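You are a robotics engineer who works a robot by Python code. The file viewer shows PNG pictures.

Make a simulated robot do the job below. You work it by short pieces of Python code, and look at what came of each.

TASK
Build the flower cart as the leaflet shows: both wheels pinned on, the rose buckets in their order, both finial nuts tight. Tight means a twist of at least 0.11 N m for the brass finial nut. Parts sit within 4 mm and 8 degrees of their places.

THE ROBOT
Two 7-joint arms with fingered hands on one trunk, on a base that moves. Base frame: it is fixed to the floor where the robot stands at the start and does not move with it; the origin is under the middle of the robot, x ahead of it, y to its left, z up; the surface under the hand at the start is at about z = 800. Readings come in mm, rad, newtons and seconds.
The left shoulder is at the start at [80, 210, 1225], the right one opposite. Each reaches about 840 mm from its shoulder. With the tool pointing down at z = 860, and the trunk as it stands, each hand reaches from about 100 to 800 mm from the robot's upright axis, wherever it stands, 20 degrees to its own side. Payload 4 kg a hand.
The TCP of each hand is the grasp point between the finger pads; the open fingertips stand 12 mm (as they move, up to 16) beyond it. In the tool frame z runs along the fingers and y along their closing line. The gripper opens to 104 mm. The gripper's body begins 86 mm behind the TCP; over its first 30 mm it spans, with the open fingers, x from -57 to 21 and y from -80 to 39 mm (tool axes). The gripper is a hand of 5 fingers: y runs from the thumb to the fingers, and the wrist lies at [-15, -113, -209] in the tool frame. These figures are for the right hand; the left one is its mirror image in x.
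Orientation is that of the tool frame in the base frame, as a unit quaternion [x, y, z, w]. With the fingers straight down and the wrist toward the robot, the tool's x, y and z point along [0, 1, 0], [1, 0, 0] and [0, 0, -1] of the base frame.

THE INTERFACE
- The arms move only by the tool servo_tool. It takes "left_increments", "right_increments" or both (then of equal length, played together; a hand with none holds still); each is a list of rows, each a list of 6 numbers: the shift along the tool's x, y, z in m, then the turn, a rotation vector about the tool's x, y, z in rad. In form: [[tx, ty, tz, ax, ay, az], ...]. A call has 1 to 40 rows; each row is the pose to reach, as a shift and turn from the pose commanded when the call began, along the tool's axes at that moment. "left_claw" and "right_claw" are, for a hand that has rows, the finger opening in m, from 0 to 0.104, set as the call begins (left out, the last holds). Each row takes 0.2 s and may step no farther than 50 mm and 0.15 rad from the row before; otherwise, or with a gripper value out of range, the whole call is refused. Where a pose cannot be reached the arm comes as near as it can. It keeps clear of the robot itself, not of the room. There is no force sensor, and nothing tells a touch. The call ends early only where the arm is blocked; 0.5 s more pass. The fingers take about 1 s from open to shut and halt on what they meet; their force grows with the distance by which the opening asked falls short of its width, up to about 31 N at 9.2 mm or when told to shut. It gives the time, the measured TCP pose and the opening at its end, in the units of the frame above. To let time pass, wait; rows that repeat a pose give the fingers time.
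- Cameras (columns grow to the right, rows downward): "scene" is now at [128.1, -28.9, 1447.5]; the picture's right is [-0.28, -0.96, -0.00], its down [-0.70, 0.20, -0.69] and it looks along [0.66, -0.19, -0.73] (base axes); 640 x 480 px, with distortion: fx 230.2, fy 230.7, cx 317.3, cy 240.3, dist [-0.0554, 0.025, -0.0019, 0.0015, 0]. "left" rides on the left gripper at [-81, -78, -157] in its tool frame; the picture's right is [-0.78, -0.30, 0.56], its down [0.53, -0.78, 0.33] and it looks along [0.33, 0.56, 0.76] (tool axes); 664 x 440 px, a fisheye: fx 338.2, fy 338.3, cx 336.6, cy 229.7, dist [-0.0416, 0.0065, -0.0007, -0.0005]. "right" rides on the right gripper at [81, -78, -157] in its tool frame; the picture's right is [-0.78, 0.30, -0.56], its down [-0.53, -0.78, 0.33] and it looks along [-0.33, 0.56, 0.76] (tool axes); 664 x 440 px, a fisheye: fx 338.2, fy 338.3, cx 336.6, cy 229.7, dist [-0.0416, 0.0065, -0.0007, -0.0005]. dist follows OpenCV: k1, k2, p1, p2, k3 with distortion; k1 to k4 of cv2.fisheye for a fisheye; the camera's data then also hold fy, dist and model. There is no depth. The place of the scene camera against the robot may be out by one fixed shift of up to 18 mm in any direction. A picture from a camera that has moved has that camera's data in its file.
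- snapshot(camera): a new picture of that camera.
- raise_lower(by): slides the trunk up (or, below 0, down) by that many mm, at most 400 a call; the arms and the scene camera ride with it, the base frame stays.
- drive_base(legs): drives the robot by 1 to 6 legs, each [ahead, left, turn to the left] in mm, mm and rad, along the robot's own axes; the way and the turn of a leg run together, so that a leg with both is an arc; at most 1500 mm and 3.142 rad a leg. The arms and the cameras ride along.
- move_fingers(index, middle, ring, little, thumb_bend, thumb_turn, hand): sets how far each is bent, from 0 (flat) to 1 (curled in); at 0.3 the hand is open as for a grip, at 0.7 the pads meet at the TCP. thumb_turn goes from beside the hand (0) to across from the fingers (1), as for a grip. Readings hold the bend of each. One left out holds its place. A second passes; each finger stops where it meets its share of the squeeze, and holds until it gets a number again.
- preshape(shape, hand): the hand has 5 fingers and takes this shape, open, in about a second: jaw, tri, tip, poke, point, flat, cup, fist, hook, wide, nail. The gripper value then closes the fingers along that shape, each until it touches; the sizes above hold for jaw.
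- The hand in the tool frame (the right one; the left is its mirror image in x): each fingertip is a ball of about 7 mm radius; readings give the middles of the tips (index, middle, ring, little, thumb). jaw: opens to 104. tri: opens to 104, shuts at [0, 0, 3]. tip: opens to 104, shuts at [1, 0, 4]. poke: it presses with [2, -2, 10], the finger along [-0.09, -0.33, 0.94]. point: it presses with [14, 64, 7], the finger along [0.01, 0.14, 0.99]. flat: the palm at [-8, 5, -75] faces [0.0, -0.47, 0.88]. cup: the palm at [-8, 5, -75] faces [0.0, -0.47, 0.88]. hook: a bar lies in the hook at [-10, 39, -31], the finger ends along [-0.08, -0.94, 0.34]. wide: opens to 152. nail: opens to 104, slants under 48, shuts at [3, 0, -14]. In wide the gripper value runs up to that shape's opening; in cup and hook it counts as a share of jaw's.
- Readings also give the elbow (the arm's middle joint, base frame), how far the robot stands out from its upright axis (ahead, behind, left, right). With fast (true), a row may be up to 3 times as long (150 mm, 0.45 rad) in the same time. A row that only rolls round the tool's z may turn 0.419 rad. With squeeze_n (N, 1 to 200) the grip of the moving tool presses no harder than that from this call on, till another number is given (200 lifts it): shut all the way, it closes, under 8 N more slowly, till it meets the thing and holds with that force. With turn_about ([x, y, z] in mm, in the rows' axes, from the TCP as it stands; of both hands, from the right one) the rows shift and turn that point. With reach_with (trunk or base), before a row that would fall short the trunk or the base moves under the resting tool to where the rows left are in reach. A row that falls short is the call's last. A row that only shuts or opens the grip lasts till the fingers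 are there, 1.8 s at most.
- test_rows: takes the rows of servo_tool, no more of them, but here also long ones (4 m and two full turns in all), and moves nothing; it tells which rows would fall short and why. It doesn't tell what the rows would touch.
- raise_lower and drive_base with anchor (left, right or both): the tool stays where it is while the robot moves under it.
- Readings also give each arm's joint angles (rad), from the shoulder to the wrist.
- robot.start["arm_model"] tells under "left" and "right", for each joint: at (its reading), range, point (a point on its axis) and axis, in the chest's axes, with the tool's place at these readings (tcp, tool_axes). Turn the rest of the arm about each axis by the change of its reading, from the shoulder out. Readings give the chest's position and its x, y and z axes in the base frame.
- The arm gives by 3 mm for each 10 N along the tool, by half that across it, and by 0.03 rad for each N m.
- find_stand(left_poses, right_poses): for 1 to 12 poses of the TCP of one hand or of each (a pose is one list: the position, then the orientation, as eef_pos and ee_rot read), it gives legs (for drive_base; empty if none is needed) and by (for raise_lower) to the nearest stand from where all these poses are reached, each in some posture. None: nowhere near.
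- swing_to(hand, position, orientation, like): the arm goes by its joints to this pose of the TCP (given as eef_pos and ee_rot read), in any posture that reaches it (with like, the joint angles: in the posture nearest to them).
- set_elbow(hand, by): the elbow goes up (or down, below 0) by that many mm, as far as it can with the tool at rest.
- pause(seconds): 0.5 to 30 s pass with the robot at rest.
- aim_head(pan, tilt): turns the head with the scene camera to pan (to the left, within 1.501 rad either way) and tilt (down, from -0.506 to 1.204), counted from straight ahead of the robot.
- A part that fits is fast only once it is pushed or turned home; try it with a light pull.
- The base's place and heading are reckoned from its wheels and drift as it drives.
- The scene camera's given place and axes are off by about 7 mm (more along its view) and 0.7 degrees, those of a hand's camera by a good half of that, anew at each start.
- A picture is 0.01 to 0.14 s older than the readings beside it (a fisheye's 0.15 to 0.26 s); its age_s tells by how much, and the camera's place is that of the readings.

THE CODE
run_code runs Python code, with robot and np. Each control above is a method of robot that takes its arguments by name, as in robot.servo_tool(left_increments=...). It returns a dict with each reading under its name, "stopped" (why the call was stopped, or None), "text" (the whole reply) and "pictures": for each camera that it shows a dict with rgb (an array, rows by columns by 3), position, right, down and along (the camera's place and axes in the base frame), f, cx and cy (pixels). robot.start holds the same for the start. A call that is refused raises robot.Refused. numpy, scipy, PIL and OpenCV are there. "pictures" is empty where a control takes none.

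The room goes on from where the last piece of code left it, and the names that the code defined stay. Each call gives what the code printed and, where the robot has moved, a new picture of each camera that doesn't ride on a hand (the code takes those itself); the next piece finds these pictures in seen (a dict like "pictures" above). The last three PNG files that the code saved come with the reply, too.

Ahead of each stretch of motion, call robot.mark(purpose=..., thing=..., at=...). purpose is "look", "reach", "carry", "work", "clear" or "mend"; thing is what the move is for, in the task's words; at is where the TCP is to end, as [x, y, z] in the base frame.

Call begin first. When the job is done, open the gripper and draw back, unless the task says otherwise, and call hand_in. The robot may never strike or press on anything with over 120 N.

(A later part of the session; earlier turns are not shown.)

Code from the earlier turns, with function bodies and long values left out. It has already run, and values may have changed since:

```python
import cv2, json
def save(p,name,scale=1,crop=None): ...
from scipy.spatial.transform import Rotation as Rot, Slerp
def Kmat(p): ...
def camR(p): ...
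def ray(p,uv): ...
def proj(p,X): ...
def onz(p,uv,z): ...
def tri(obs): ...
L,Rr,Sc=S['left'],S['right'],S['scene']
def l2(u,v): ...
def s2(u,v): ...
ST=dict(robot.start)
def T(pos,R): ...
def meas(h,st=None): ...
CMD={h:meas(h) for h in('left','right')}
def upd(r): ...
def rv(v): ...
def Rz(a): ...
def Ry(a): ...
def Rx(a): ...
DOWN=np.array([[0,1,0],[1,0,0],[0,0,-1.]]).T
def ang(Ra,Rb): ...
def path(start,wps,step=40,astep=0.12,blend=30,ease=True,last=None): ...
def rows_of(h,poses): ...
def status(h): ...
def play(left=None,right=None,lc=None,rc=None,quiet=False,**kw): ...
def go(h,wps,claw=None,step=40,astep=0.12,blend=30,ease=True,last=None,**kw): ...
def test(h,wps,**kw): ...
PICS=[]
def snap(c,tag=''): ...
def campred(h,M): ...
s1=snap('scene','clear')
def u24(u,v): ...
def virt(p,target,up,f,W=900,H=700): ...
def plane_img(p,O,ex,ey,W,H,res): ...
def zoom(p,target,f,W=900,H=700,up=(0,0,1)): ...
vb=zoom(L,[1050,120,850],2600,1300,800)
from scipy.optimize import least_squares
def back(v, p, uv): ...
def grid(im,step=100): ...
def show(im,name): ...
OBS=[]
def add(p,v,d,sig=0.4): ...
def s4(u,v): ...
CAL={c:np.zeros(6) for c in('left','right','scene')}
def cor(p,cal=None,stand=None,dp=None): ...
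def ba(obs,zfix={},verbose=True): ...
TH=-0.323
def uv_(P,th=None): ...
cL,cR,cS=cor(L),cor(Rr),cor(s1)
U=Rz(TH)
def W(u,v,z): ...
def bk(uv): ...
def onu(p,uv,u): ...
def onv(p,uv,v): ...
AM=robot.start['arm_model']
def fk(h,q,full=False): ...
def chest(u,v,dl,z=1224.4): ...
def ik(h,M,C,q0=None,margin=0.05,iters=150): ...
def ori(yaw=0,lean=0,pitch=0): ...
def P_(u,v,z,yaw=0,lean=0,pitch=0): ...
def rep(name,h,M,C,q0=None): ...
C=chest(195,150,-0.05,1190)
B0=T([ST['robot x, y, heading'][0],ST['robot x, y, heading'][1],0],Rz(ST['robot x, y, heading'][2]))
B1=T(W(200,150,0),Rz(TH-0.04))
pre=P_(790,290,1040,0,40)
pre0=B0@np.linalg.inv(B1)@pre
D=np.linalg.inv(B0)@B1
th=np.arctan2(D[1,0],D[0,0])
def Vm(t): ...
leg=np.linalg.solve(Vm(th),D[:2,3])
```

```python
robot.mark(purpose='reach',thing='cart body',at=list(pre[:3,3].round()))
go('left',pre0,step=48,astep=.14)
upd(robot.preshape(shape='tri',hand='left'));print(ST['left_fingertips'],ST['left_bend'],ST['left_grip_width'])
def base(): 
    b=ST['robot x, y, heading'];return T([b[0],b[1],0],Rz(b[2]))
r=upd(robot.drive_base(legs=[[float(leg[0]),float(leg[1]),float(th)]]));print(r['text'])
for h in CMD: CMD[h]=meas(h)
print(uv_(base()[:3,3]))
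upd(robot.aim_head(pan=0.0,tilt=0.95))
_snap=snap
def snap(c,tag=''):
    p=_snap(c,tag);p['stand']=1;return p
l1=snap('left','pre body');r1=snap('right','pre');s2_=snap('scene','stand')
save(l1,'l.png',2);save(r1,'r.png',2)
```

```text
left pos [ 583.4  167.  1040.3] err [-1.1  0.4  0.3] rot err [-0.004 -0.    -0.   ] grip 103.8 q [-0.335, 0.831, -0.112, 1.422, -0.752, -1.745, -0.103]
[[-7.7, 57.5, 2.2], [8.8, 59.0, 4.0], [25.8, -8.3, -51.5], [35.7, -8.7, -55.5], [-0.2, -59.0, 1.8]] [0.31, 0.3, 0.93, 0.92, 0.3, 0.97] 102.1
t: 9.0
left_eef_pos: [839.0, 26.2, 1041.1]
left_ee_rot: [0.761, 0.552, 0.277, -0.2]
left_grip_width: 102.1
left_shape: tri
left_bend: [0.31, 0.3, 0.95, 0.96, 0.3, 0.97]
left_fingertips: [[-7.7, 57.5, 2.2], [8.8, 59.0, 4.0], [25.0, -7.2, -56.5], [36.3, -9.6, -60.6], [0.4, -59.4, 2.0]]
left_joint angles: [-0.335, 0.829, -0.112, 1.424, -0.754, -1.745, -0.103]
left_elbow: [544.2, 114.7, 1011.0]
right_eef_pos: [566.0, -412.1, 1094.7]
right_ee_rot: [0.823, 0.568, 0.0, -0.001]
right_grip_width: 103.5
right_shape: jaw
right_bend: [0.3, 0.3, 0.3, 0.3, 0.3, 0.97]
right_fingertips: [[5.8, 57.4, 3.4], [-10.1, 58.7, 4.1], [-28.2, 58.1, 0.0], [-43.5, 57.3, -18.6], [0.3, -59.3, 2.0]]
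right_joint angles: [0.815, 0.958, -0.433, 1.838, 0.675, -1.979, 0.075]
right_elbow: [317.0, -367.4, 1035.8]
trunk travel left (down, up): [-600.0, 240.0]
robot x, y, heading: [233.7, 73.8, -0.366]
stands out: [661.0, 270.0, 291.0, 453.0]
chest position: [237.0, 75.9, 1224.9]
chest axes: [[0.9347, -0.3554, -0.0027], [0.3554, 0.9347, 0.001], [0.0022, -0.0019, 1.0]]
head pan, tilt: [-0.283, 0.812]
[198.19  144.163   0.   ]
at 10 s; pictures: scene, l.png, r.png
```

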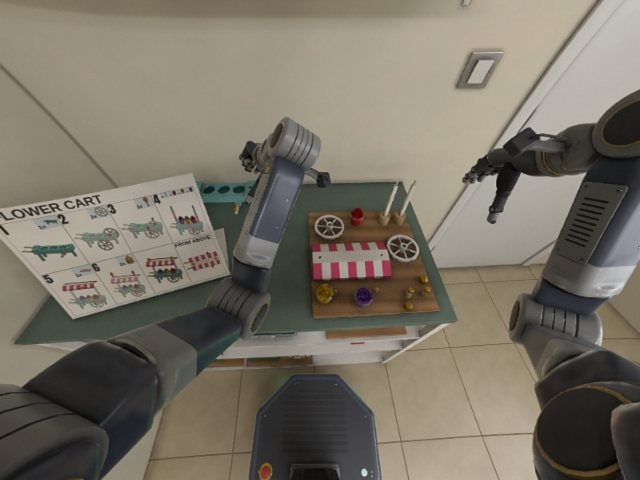

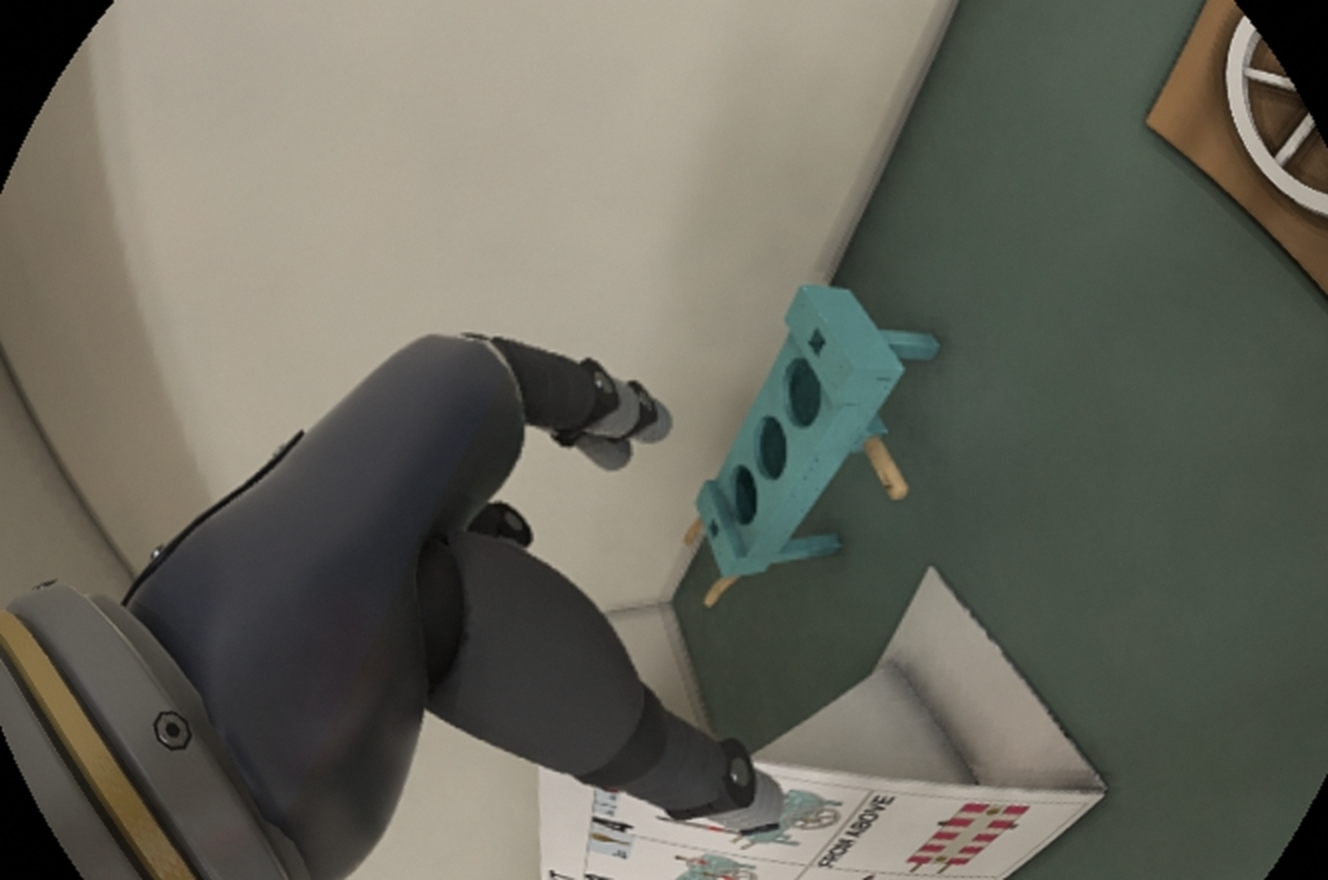

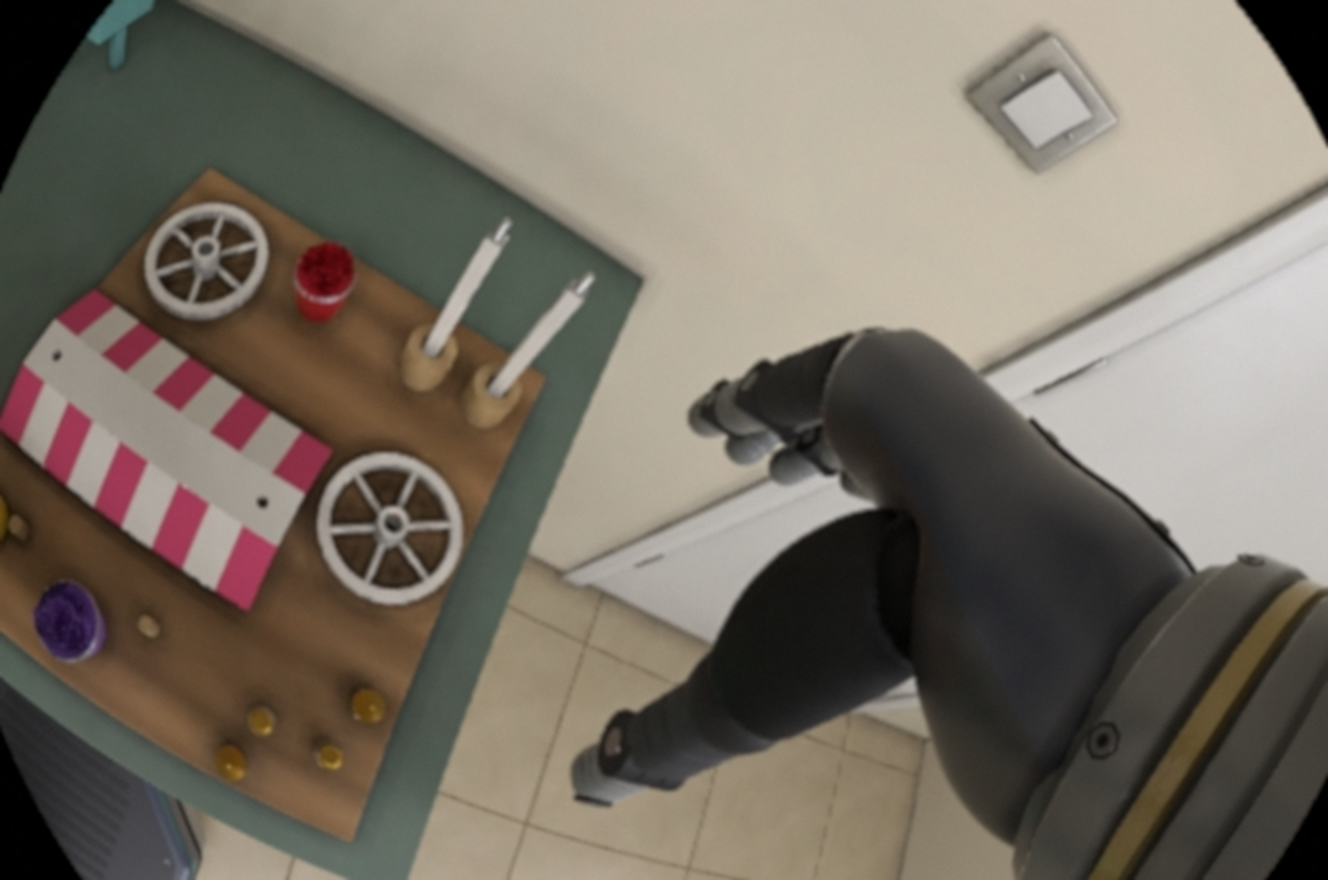

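```python
v1=zoom(l1,W(930,420,860),1900,1300,900);show(v1['rgb'],'a.png')
v2=zoom(r1,W(700,-40,830),1050,1400,1200,up=W(1,0,0));show(v2['rgb'],'b.png')
v3=zoom(s2_,W(730,130,830),1250,1600,1000,up=W(1,0,0));show(v3['rgb'],'c.png')
```

```text
at 10 s; pictures: a.png, b.png, c.png
```

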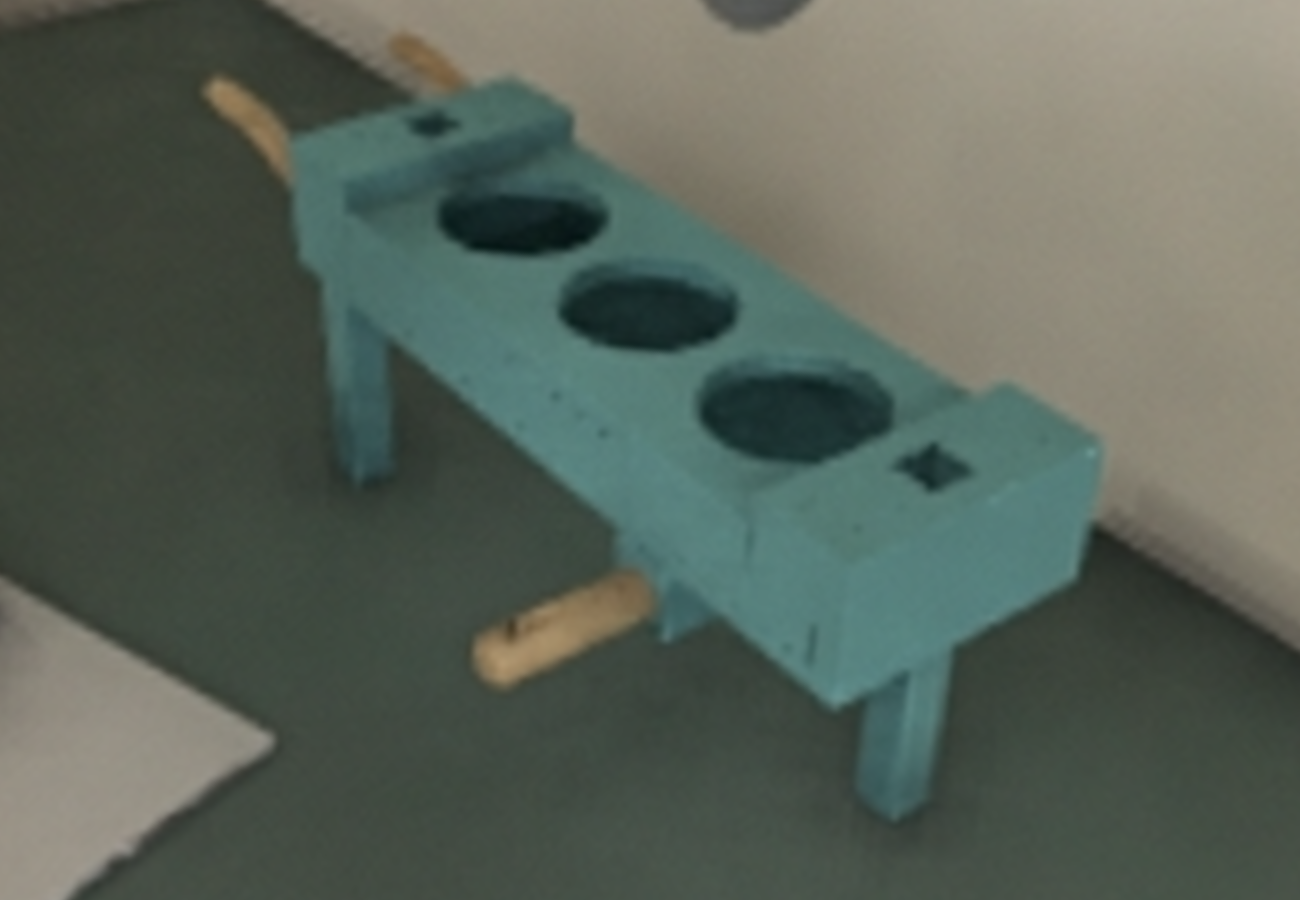

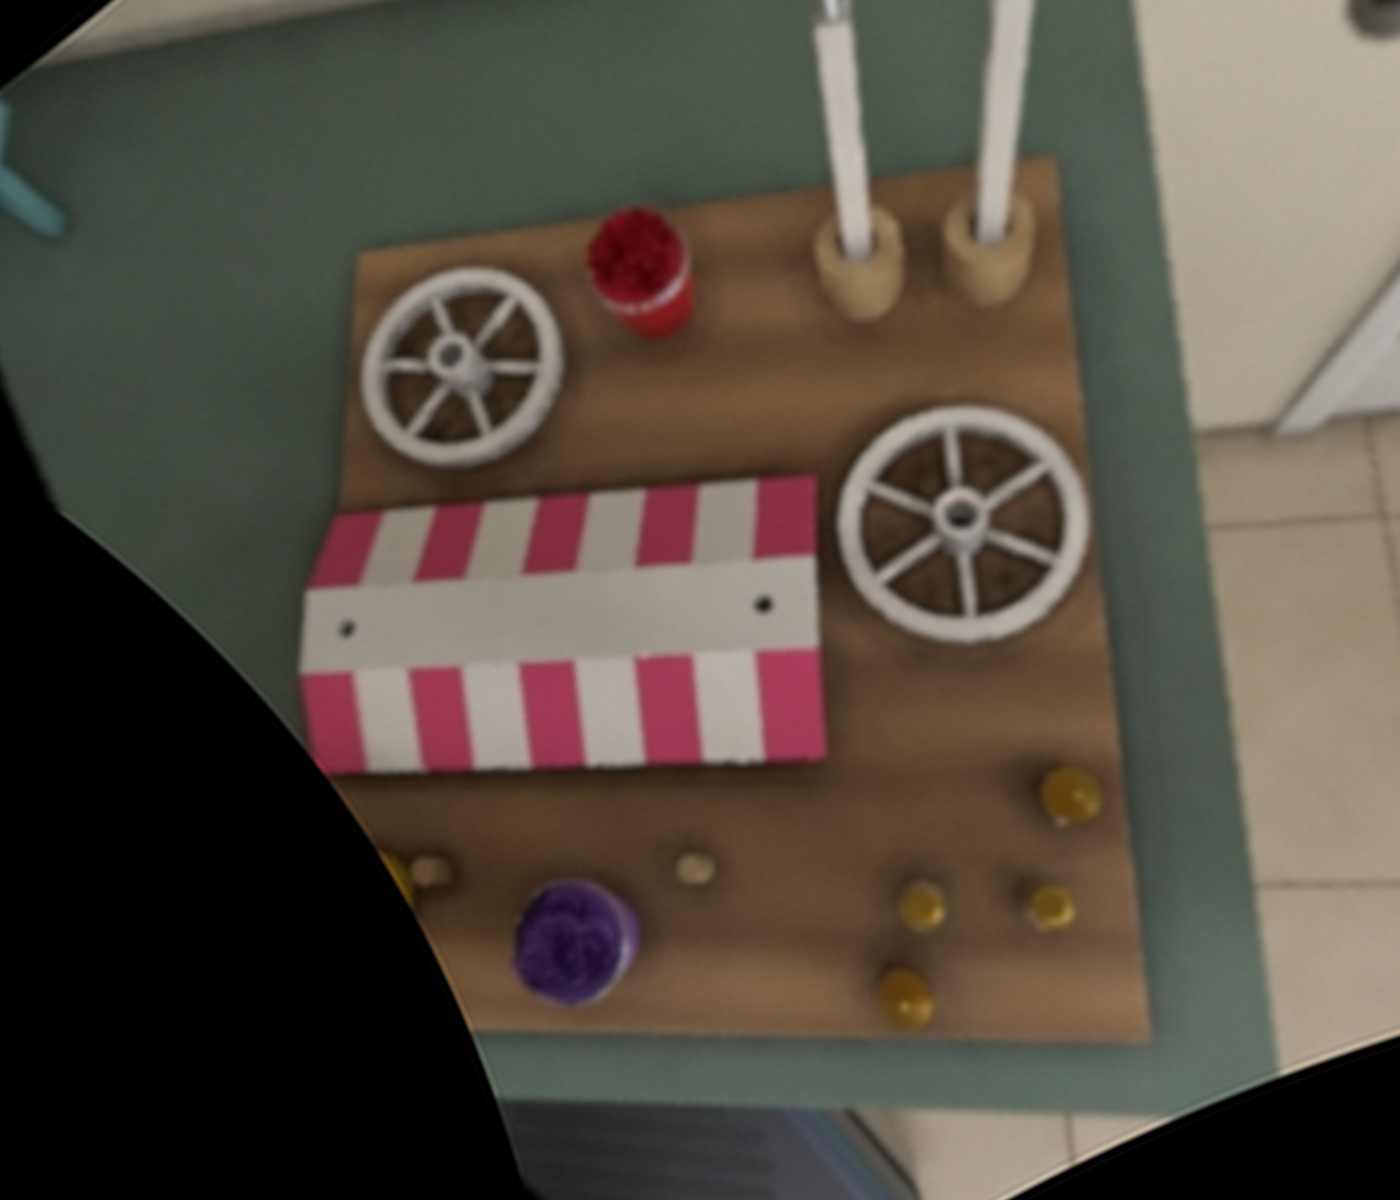

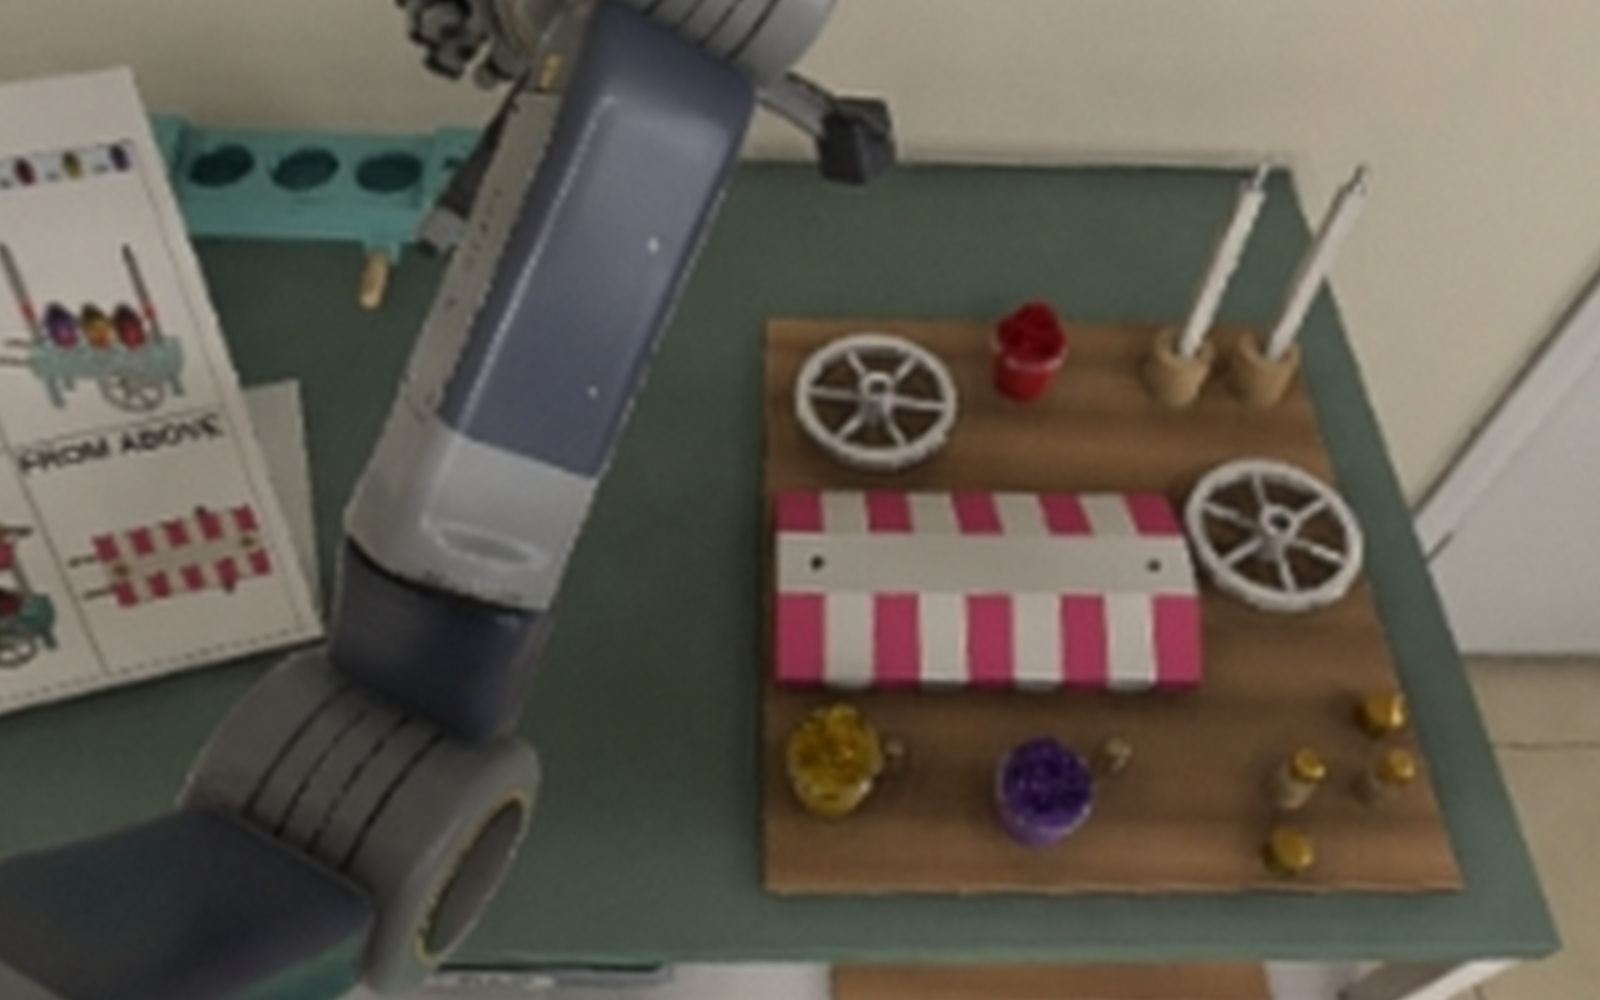

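```python
add(l1,v1,dict(sockF=(933,467),sockR=(433,124),b3=(796,407),b2=(649,304),b1=(523,217),axN=(494,660),standR=(277,740),cFf=(1102,442),cFfi=(1007,380),cRf=(513,76),cRfi=(574,114),cRni=(344,183),cFnb=(834,709),cFni=(748,497),cRn=(292,140),footC=(896,824),axhole=(520,623)),.5)
add(L,vb,dict(sockR=(392,189),cFf=(1125,355),cFfi=(1030,325),cRf=(425,125),cRfi=(500,153),cFnb=(985,605),cRni=(362,262)),.6)
add(l1,None,dict(tBL=l2(1146,121),lfBR=l2(1107,790)),.6)
add(r1,v2,dict(N0=(301,674),N1=(354,671),N2=(408,668),N3=(462,666),N4=(519,663),N5=(576,660),N6=(634,657),N7=(695,654),N8=(756,651),N9=(820,648),F0=(306,590),F9=(816,555),G0=(334,514),G9=(817,474),E9=(827,758),h1=(347,628),h2=(764,604),hub1=(451,354),hub2=(961,512),tBL=(357,251),tBR=(1056,155),tFR=(1153,1043),pin1=(923,907),pin2=(1052,908),peg2=(695,868),hold1=(857,248),hold2=(990,232),nut1=(1072,795),nut2=(907,999)),.5)
add(r1,None,dict(post1=l2(507,221),post2=l2(590,276),tabBR=l2(644,278)),.6)
add(s2_,v3,dict(N0=(777,596),N1=(824,596),N2=(872,596),N3=(919,596),N4=(965,595),N5=(1012,595),N6=(1059,595),N7=(1105,595),N8=(1151,595),N9=(1197,595),F0=(778,532),F9=(1185,535),G0=(777,492),G9=(1163,495),E0=(777,679),E9=(1203,679),h1=(817,562),h2=(1153,565),hub1=(877,387),hub2=(1279,522),tBL=(767,318),tFL=(765,889),tFR=(1463,887),tabFR=(1560,945),tabBR=(1291,169),post1=(1266,166),post2=(1363,170),pin1=(1308,766),pin2=(1397,766),nut1=(1382,711),nut2=(1290,849),peg2=(1119,750),hold1=(1184,347),hold2=(1271,348),b1=(221,165),b2=(305,168),b3=(388,172),axN=(370,299),lfTR=(130,66),lfBR=(324,637),standR=(298,380)),.45)
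add(s1,None,dict(tabBR=s4(1400,182)),.6)
def ba(obs,zfix={},verbose=True,extra=None):
    names=sorted({o[1] for o in obs});names=[n for n in names if sum(o[1]==n for o in obs)>1 or n in zfix]
    obs=[o for o in obs if o[1] in names];ids=sorted({o[0] for o in obs})
    X0=[]
    for n in names:
        oo=[(cor(PICS[o[0]]),o[2]) for o in obs if o[1]==n]
        X0.append(tri(oo)[0] if len(oo)>1 else onz(*oo[0],zfix[n][0]))
    cams=['left','right','scene'];o0=18+3+3;o1=o0+6*len(ids)
    x0=np.r_[np.concatenate([CAL[c] for c in cams]),np.zeros(6),np.zeros(6*len(ids)),np.ravel(X0)]
    by={i:[o for o in obs if o[0]==i] for i in ids};ix={i:[names.index(o[1]) for o in by[i]] for i in ids}
    def res(x,det=False):
        cal={c:x[6*i:6*i+6] for i,c in enumerate(cams)};st=x[18:21];sh=x[21:24];dp=x[o0:o1].reshape(-1,6);X=x[o1:].reshape(-1,3)
        r=[];D=[]
        for j,i in enumerate(ids):
            p=PICS[i];d=dp[j].copy()
            if p['cam']=='scene': d[:3]+=Rz(p['st']['robot x, y, heading'][2])@sh
            q=cor(p,cal[p['cam']],stand=st if p['stand']==0 else None,dp=d);oo=by[i]
            e=np.atleast_2d(proj(q,X[ix[i]]))-np.array([o[2] for o in oo])
            r.append((e/np.array([o[3] for o in oo])[:,None]).ravel())
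            if det: D+=[(i,o[1],ee.round(1)) for o,ee in zip(oo,e)]
            r.append(dp[j]/np.array([.5,.5,.5,.0015,.0015,.0015]))
        for c in cams: r.append(cal[c]/(np.array([4,4,7,.008,.008,.008]) if c=='scene' else np.array([2.5,2.5,3.5,.005,.005,.005])))
        r.append(st/np.array([6,6,.012]));r.append(sh/8)
        for n,(z,s) in zfix.items():
            if n in names: r.append([(X[names.index(n),2]-z)/s])
        if extra: r.append(extra(cal,dict(zip(names,X))))
        if det: return cal,dict(zip(names,X)),D,st,sh
        return np.concatenate(r)
    s=least_squares(res,x0,loss='soft_l1',f_scale=2,x_scale='jac',max_nfev=30)
    cal,X,D,st,sh=res(s.x,True)
    if verbose:
        print('cost',s.cost,len(obs));print({c:v.round(4).tolist() for c,v in cal.items()},st,sh);print([d for d in D if np.abs(d[2]).max()>1.2])
    return cal,X,st,sh
cal,X,st0,SH=ba(OBS);CAL.update(cal)
def C_(p):
    d=np.zeros(6)
    if p['cam']=='scene': d[:3]=Rz(p['st']['robot x, y, heading'][2])@SH
    return cor(p,stand=st0 if p['stand']==0 else None,dp=d)
print({k:uv_(v).round(1).tolist() for k,v in X.items()})
def tips(p,h=None):
    h=h or p['cam'];m=meas(h,p['st']);return np.array(p['st'][h+'_fingertips'])@m[:3,:3].T+m[:3,3]
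def draw(v,pts=(),lines=(),circ=(),col=(255,0,0),im=None):
    im=v['rgb'].copy() if im is None else im
    for P in pts:
        q=proj(v,P);cv2.drawMarker(im,(int(round(q[0])),int(round(q[1]))),col,cv2.MARKER_CROSS,12,1)
    for Ln in lines:
        q=proj(v,np.array(Ln));cv2.polylines(im,[np.round(q*16).astype(np.int32)],False,col,1,cv2.LINE_AA,4)
    for P,r in circ:
        q=proj(v,P);d=np.linalg.norm(P-v['position']);cv2.circle(im,(int(q[0]*16),int(q[1]*16)),int(16*r*v['f']/d),col,1,cv2.LINE_AA,4)
    return im
ims=[]
for p in (l1,r1):
    t=tips(p);a=virt(C_(p),t[0],-p['down'],1500,600,400);b=virt(C_(p),t[4],-p['down'],1500,600,400)
    ims.append(np.hstack([draw(a,circ=[(x,7) for x in t]),draw(b,circ=[(x,7) for x in t])]))
show(np.vstack(ims),'a.png')
```

```text
cost 71.09687156589412 218
{'left': [-0.9367, -1.2483, 6.6817, 0.0005, 0.0029, -0.0105], 'right': [0.3449, 3.3185, -0.995, 0.0002, -0.0025, -0.0029], 'scene': [1.3332, -0.4989, 8.0224, 0.0103, 0.0048, -0.0088]} [ 0.359 -1.808  0.006] [ 3.345 -2.517 -8.137]
[(2, 'lfBR', array([-1.8,  1. ]))]
{'E0': [628.7, 133.9, 823.1], 'E9': [629.8, -92.6, 824.0], 'F0': [706.5, 134.6, 843.3], 'F9': [709.2, -91.8, 843.0], 'G0': [747.6, 135.6, 823.6], 'G9': [750.5, -92.1, 824.1], 'N0': [668.0, 134.2, 841.6], 'N1': [668.5, 109.5, 841.3], 'N2': [668.9, 84.1, 841.5], 'N3': [669.1, 59.0, 842.1], 'N4': [669.5, 33.5, 841.8], 'N5': [669.5, 8.4, 842.4], 'N6': [669.5, -16.9, 842.7], 'N7': [669.9, -42.0, 842.6], 'N8': [670.2, -67.0, 842.2], 'N9': [671.0, -92.4, 841.8], 'axN': [870.0, 390.1, 848.4], 'b1': [943.0, 487.6, 888.4], 'b2': [943.3, 435.6, 887.7], 'b3': [944.2, 384.0, 886.1], 'cFf': [977.7, 329.2, 893.9], 'cFfi': [975.8, 354.2, 896.3], 'cFnb': [913.3, 333.3, 854.1], 'cRf': [974.6, 539.6, 900.2], 'cRfi': [979.3, 517.4, 895.8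], 'cRni': [906.8, 511.4, 898.7], 'footF': [935.6, 340.6, 807.1], 'h1': [688.2, 113.7, 842.6], 'h2': [689.5, -70.9, 843.6], 'hold1': [843.3, -113.4, 847.7], 'hold2': [843.3, -167.5, 849.1], 'hub1': [818.5, 75.8, 836.6], 'hub2': [725.3, -150.7, 836.9], 'lfBL': [532.7, 784.5, 807.6], 'lfBR': [657.7, 384.5, 805.2], 'lfTL': [682.1, 834.5, 1064.2], 'lfTR': [800.7, 428.2, 1065.4], 'n2': [692.2, 711.5, 1027.3], 'n3': [720.5, 614.9, 1029.0], 'n5': [598.8, 789.7, 913.5], 'n6': [629.2, 693.4, 912.9], 'nut1': [613.4, -185.4, 825.4], 'nut2': [539.1, -119.9, 823.6], 'peg2': [586.6, -39.7, 831.5], 'pin1': [572.9, -128.1, 846.8], 'pin2': [573.2, -172.7, 846.9], 'post1': [843.3, -113.8, 991.6], 'post2': [846.2, -167.9, 989.6], 'sockF': [944.8, 343.4, 893.2], 'sockR': [941.7, 527.1, 899.2], 'standR': [840.9, 440.4, 803.9], 'tBL': [895.6, 144.4, 811.7], 'tFL': [520.0, 137.9, 810.4], 'tFR': [524.9, -208.0, 812.4], 'tabBR': [1066.7, -243.3, 804.7], 'tabFR': [500.0, -254.1, 799.7]}
at 10 s; pictures: a.png
```

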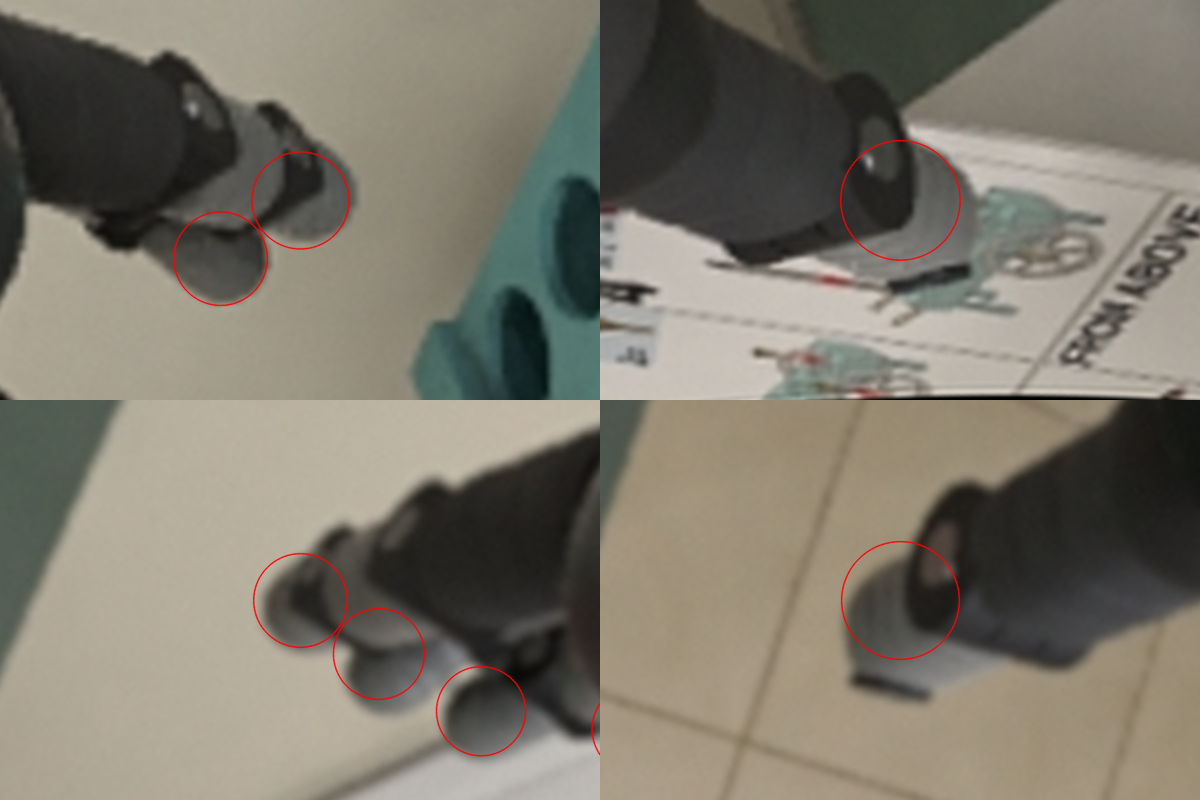

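```python
wp=[P_(900,325,1005,0,40),P_(943,400,947,0,40)]
print(test('left',wp+[P_(943,458,878,0,40)]))
robot.mark(purpose='reach',thing='cart body',at=list(W(943,458,878).round()))
go('left',wp)
l2_=snap('left','over body');r2=snap('right');s3=snap('scene')
save(l2_,'l.png',2)
v4=zoom(l2_,W(930,420,860),1200,1400,1000);show(v4['rgb'],'a.png')
print(uv_(ST['left_elbow']))
```

```text
every row is in reach
left fingertips at the last pose, as now bent (base frame): [[1095.0, 114.0, 869.0], [1100.0, 126.0, 879.0], [1029.0, 123.0, 935.0], [1029.0, 128.0, 947.0], [985.0, 157.0, 875.0]]
left pos [1022.1   79.4  946.1] err [ 0.9 -0.6 -0.9] rot err [ 0.    -0.003 -0.001] grip 102.1 q [-0.082, 1.056, -0.061, 0.644, -0.681, -1.121, 0.045]
[ 536.17   324.677 1060.5  ]
at 12 s; pictures: scene, l.png, a.png
```

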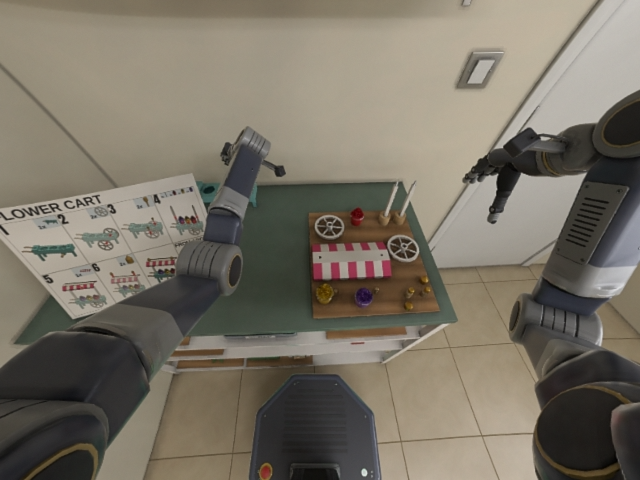

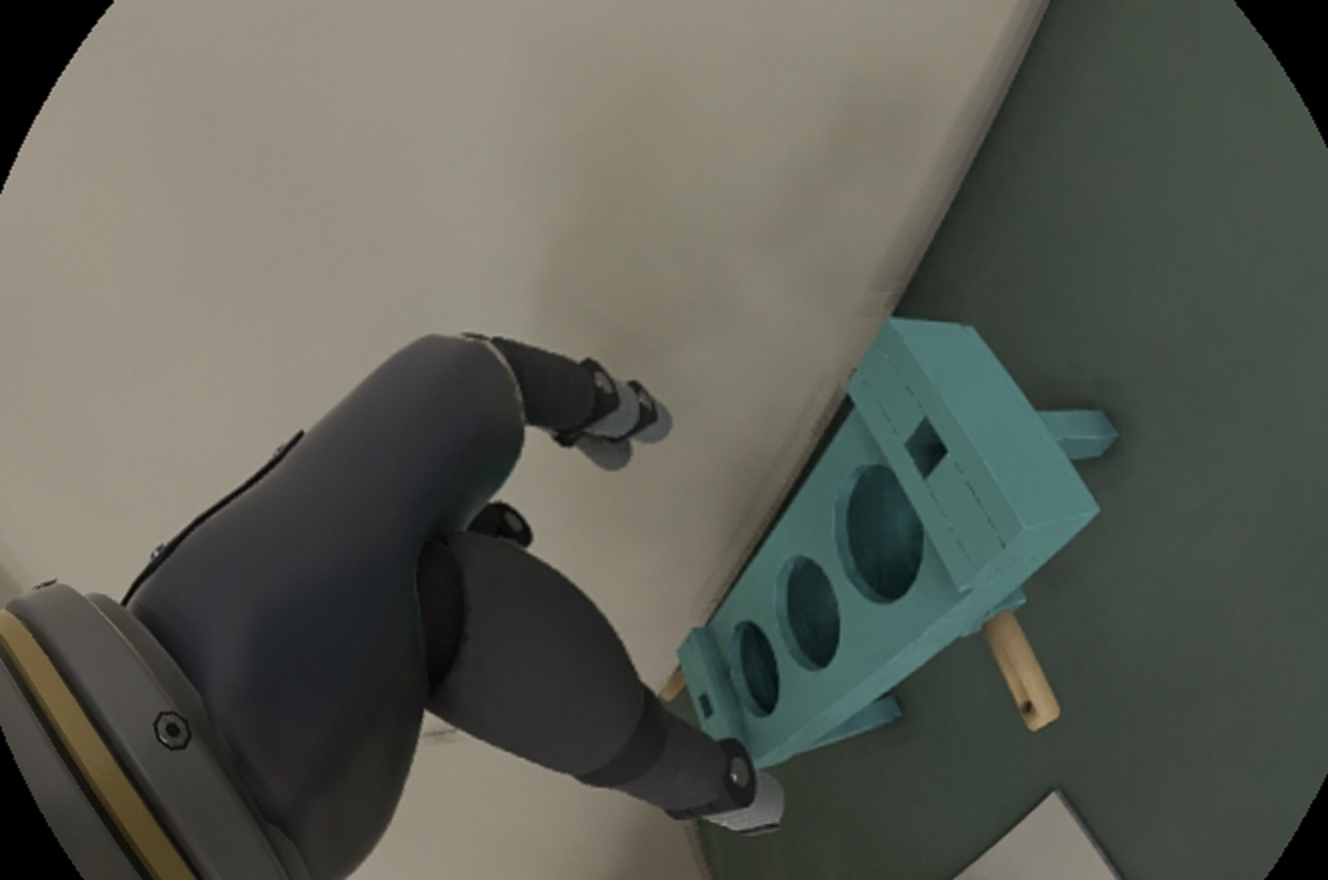

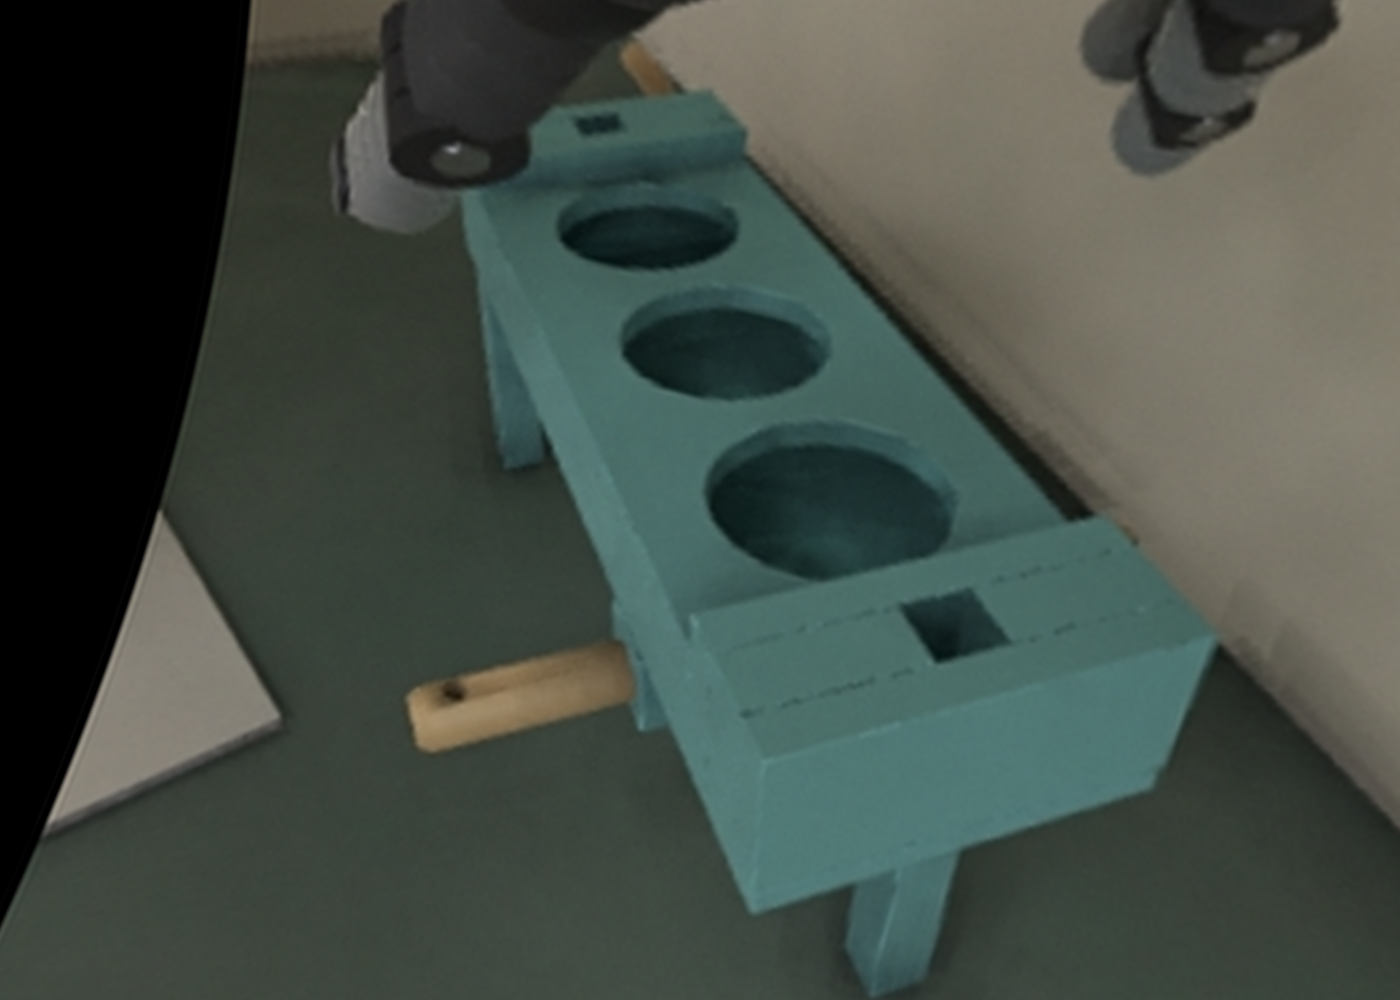

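```python
add(l2_,v4,dict(sockF=(955,624),sockR=(599,124),cFf=(1216,637),cFfi=(1103,514),cFni=(692,617),cFn=(765,761),cFnb=(755,913),cRf=(710,90),cRfi=(746,128),axhole=(453,690),footC=(873,997),standR=(281,717)),.5)
add(l1,v1,dict(cFn=(846,570)),.8)
def ex_(cal,X):
    tops=[X[k][2] for k in('sockF','sockR','cFf','cFfi','cFni','cFn','cRf','cRfi','cRni')]
    aw=[X[k][2] for k in('h1','h2')]
    return np.r_[(np.array(tops)-np.mean(tops))/.7,(np.linalg.norm(X['sockF']-X['sockR'])-np.linalg.norm(X['h1']-X['h2']))/.5,(aw[0]-aw[1])/.5]
cal,X,st0,SH=ba(OBS,extra=ex_);CAL.update(cal)
print({k:uv_(v).round(1).tolist() for k,v in X.items() if k[0] in 'csbaf' or k in('h1','h2','hub1','hub2')})
c4=C_(l2_)
zt=np.mean([X[k][2] for k in('sockF','sockR')])
print([uv_(onz(c4,back(v4,l2_,q),zt)).round(1) for q in [(901,602),(973,589),(1009,644),(937,663)]])
```

```text
cost 92.33521371089121 234
{'left': [-2.0294, 0.0178, 7.6889, 0.004, 0.0063, -0.0134], 'right': [1.4263, 3.506, -1.6801, 0.0006, -0.0012, -0.0032], 'scene': [0.6078, -0.2114, 7.6143, 0.0122, 0.0078, -0.0098]} [-0.187 -1.267  0.006] [ 2.207 -1.024 -7.779]
[(1, 'cFnb', array([ 1.3, -0. ])), (2, 'lfBR', array([-1.6,  1. ]))]
{'axN': [871.1, 390.7, 847.6], 'axhole': [877.8, 390.2, 854.3], 'b1': [944.7, 488.7, 887.1], 'b2': [944.8, 436.4, 886.7], 'b3': [945.4, 384.6, 885.5], 'cFf': [976.8, 328.2, 895.1], 'cFfi': [977.1, 355.5, 895.5], 'cFn': [910.1, 328.1, 894.8], 'cFnb': [911.7, 331.1, 856.5], 'cFni': [909.7, 355.4, 894.4], 'cRf': [979.7, 545.2, 895.6], 'cRfi': [979.7, 517.3, 895.4], 'cRni': [910.0, 515.1, 895.5], 'footC': [940.8, 339.2, 801.5], 'footF': [936.3, 340.5, 807.1], 'h1': [688.8, 113.9, 842.1], 'h2': [690.7, -71.8, 842.2], 'hub1': [819.6, 75.5, 836.2], 'hub2': [726.1, -151.8, 836.7], 'sockF': [944.4, 342.7, 894.2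], 'sockR': [944.1, 528.7, 896.4], 'standR': [842.1, 441.3, 803.5]}
[array([939. , 348.4, 895.3]), array([950.1, 347.6, 895.3]), array([949.3, 336.2, 895.3]), array([938.3, 336.2, 895.3])]
at 12 s; pictures: none, as the robot has not moved
```

```python
G=P_(944.5,463,875.5,0,40)
robot.mark(purpose='reach',thing='cart body',at=list(G[:3,3].round()))
go('left',G,step=25,last=8)
l3=snap('left','at body')
play(left=[CMD['left']]*2,lc=0)
print(ST['left_fingertips'],ST['left_bend'])
l4=snap('left','body gripped');save(l3,'a.png',1.6);save(l4,'b.png',1.6)
```

```text
left pos [1044.3  138.6  874.6] err [ 1.7 -0.7 -0.9] rot err [-0.001 -0.005 -0.001] grip 102.1 q [0.035, 1.007, -0.073, 0.497, -0.698, -0.895, 0.101]
left pos [1044.   138.4  874.4] err [ 1.4 -0.9 -1.1] rot err [ 0.001 -0.    -0.   ] grip 56.0 q [0.035, 1.007, -0.072, 0.496, -0.698, -0.897, 0.099]
[[-8.4, 39.8, 4.1], [8.3, 39.8, 4.0], [23.8, -6.2, -64.0], [36.3, -7.5, -69.4], [0.1, -38.7, 3.5]] [0.45, 0.45, 1.0, 1.0, 0.52, 0.99]
at 17 s; pictures: scene, a.png, b.png
```

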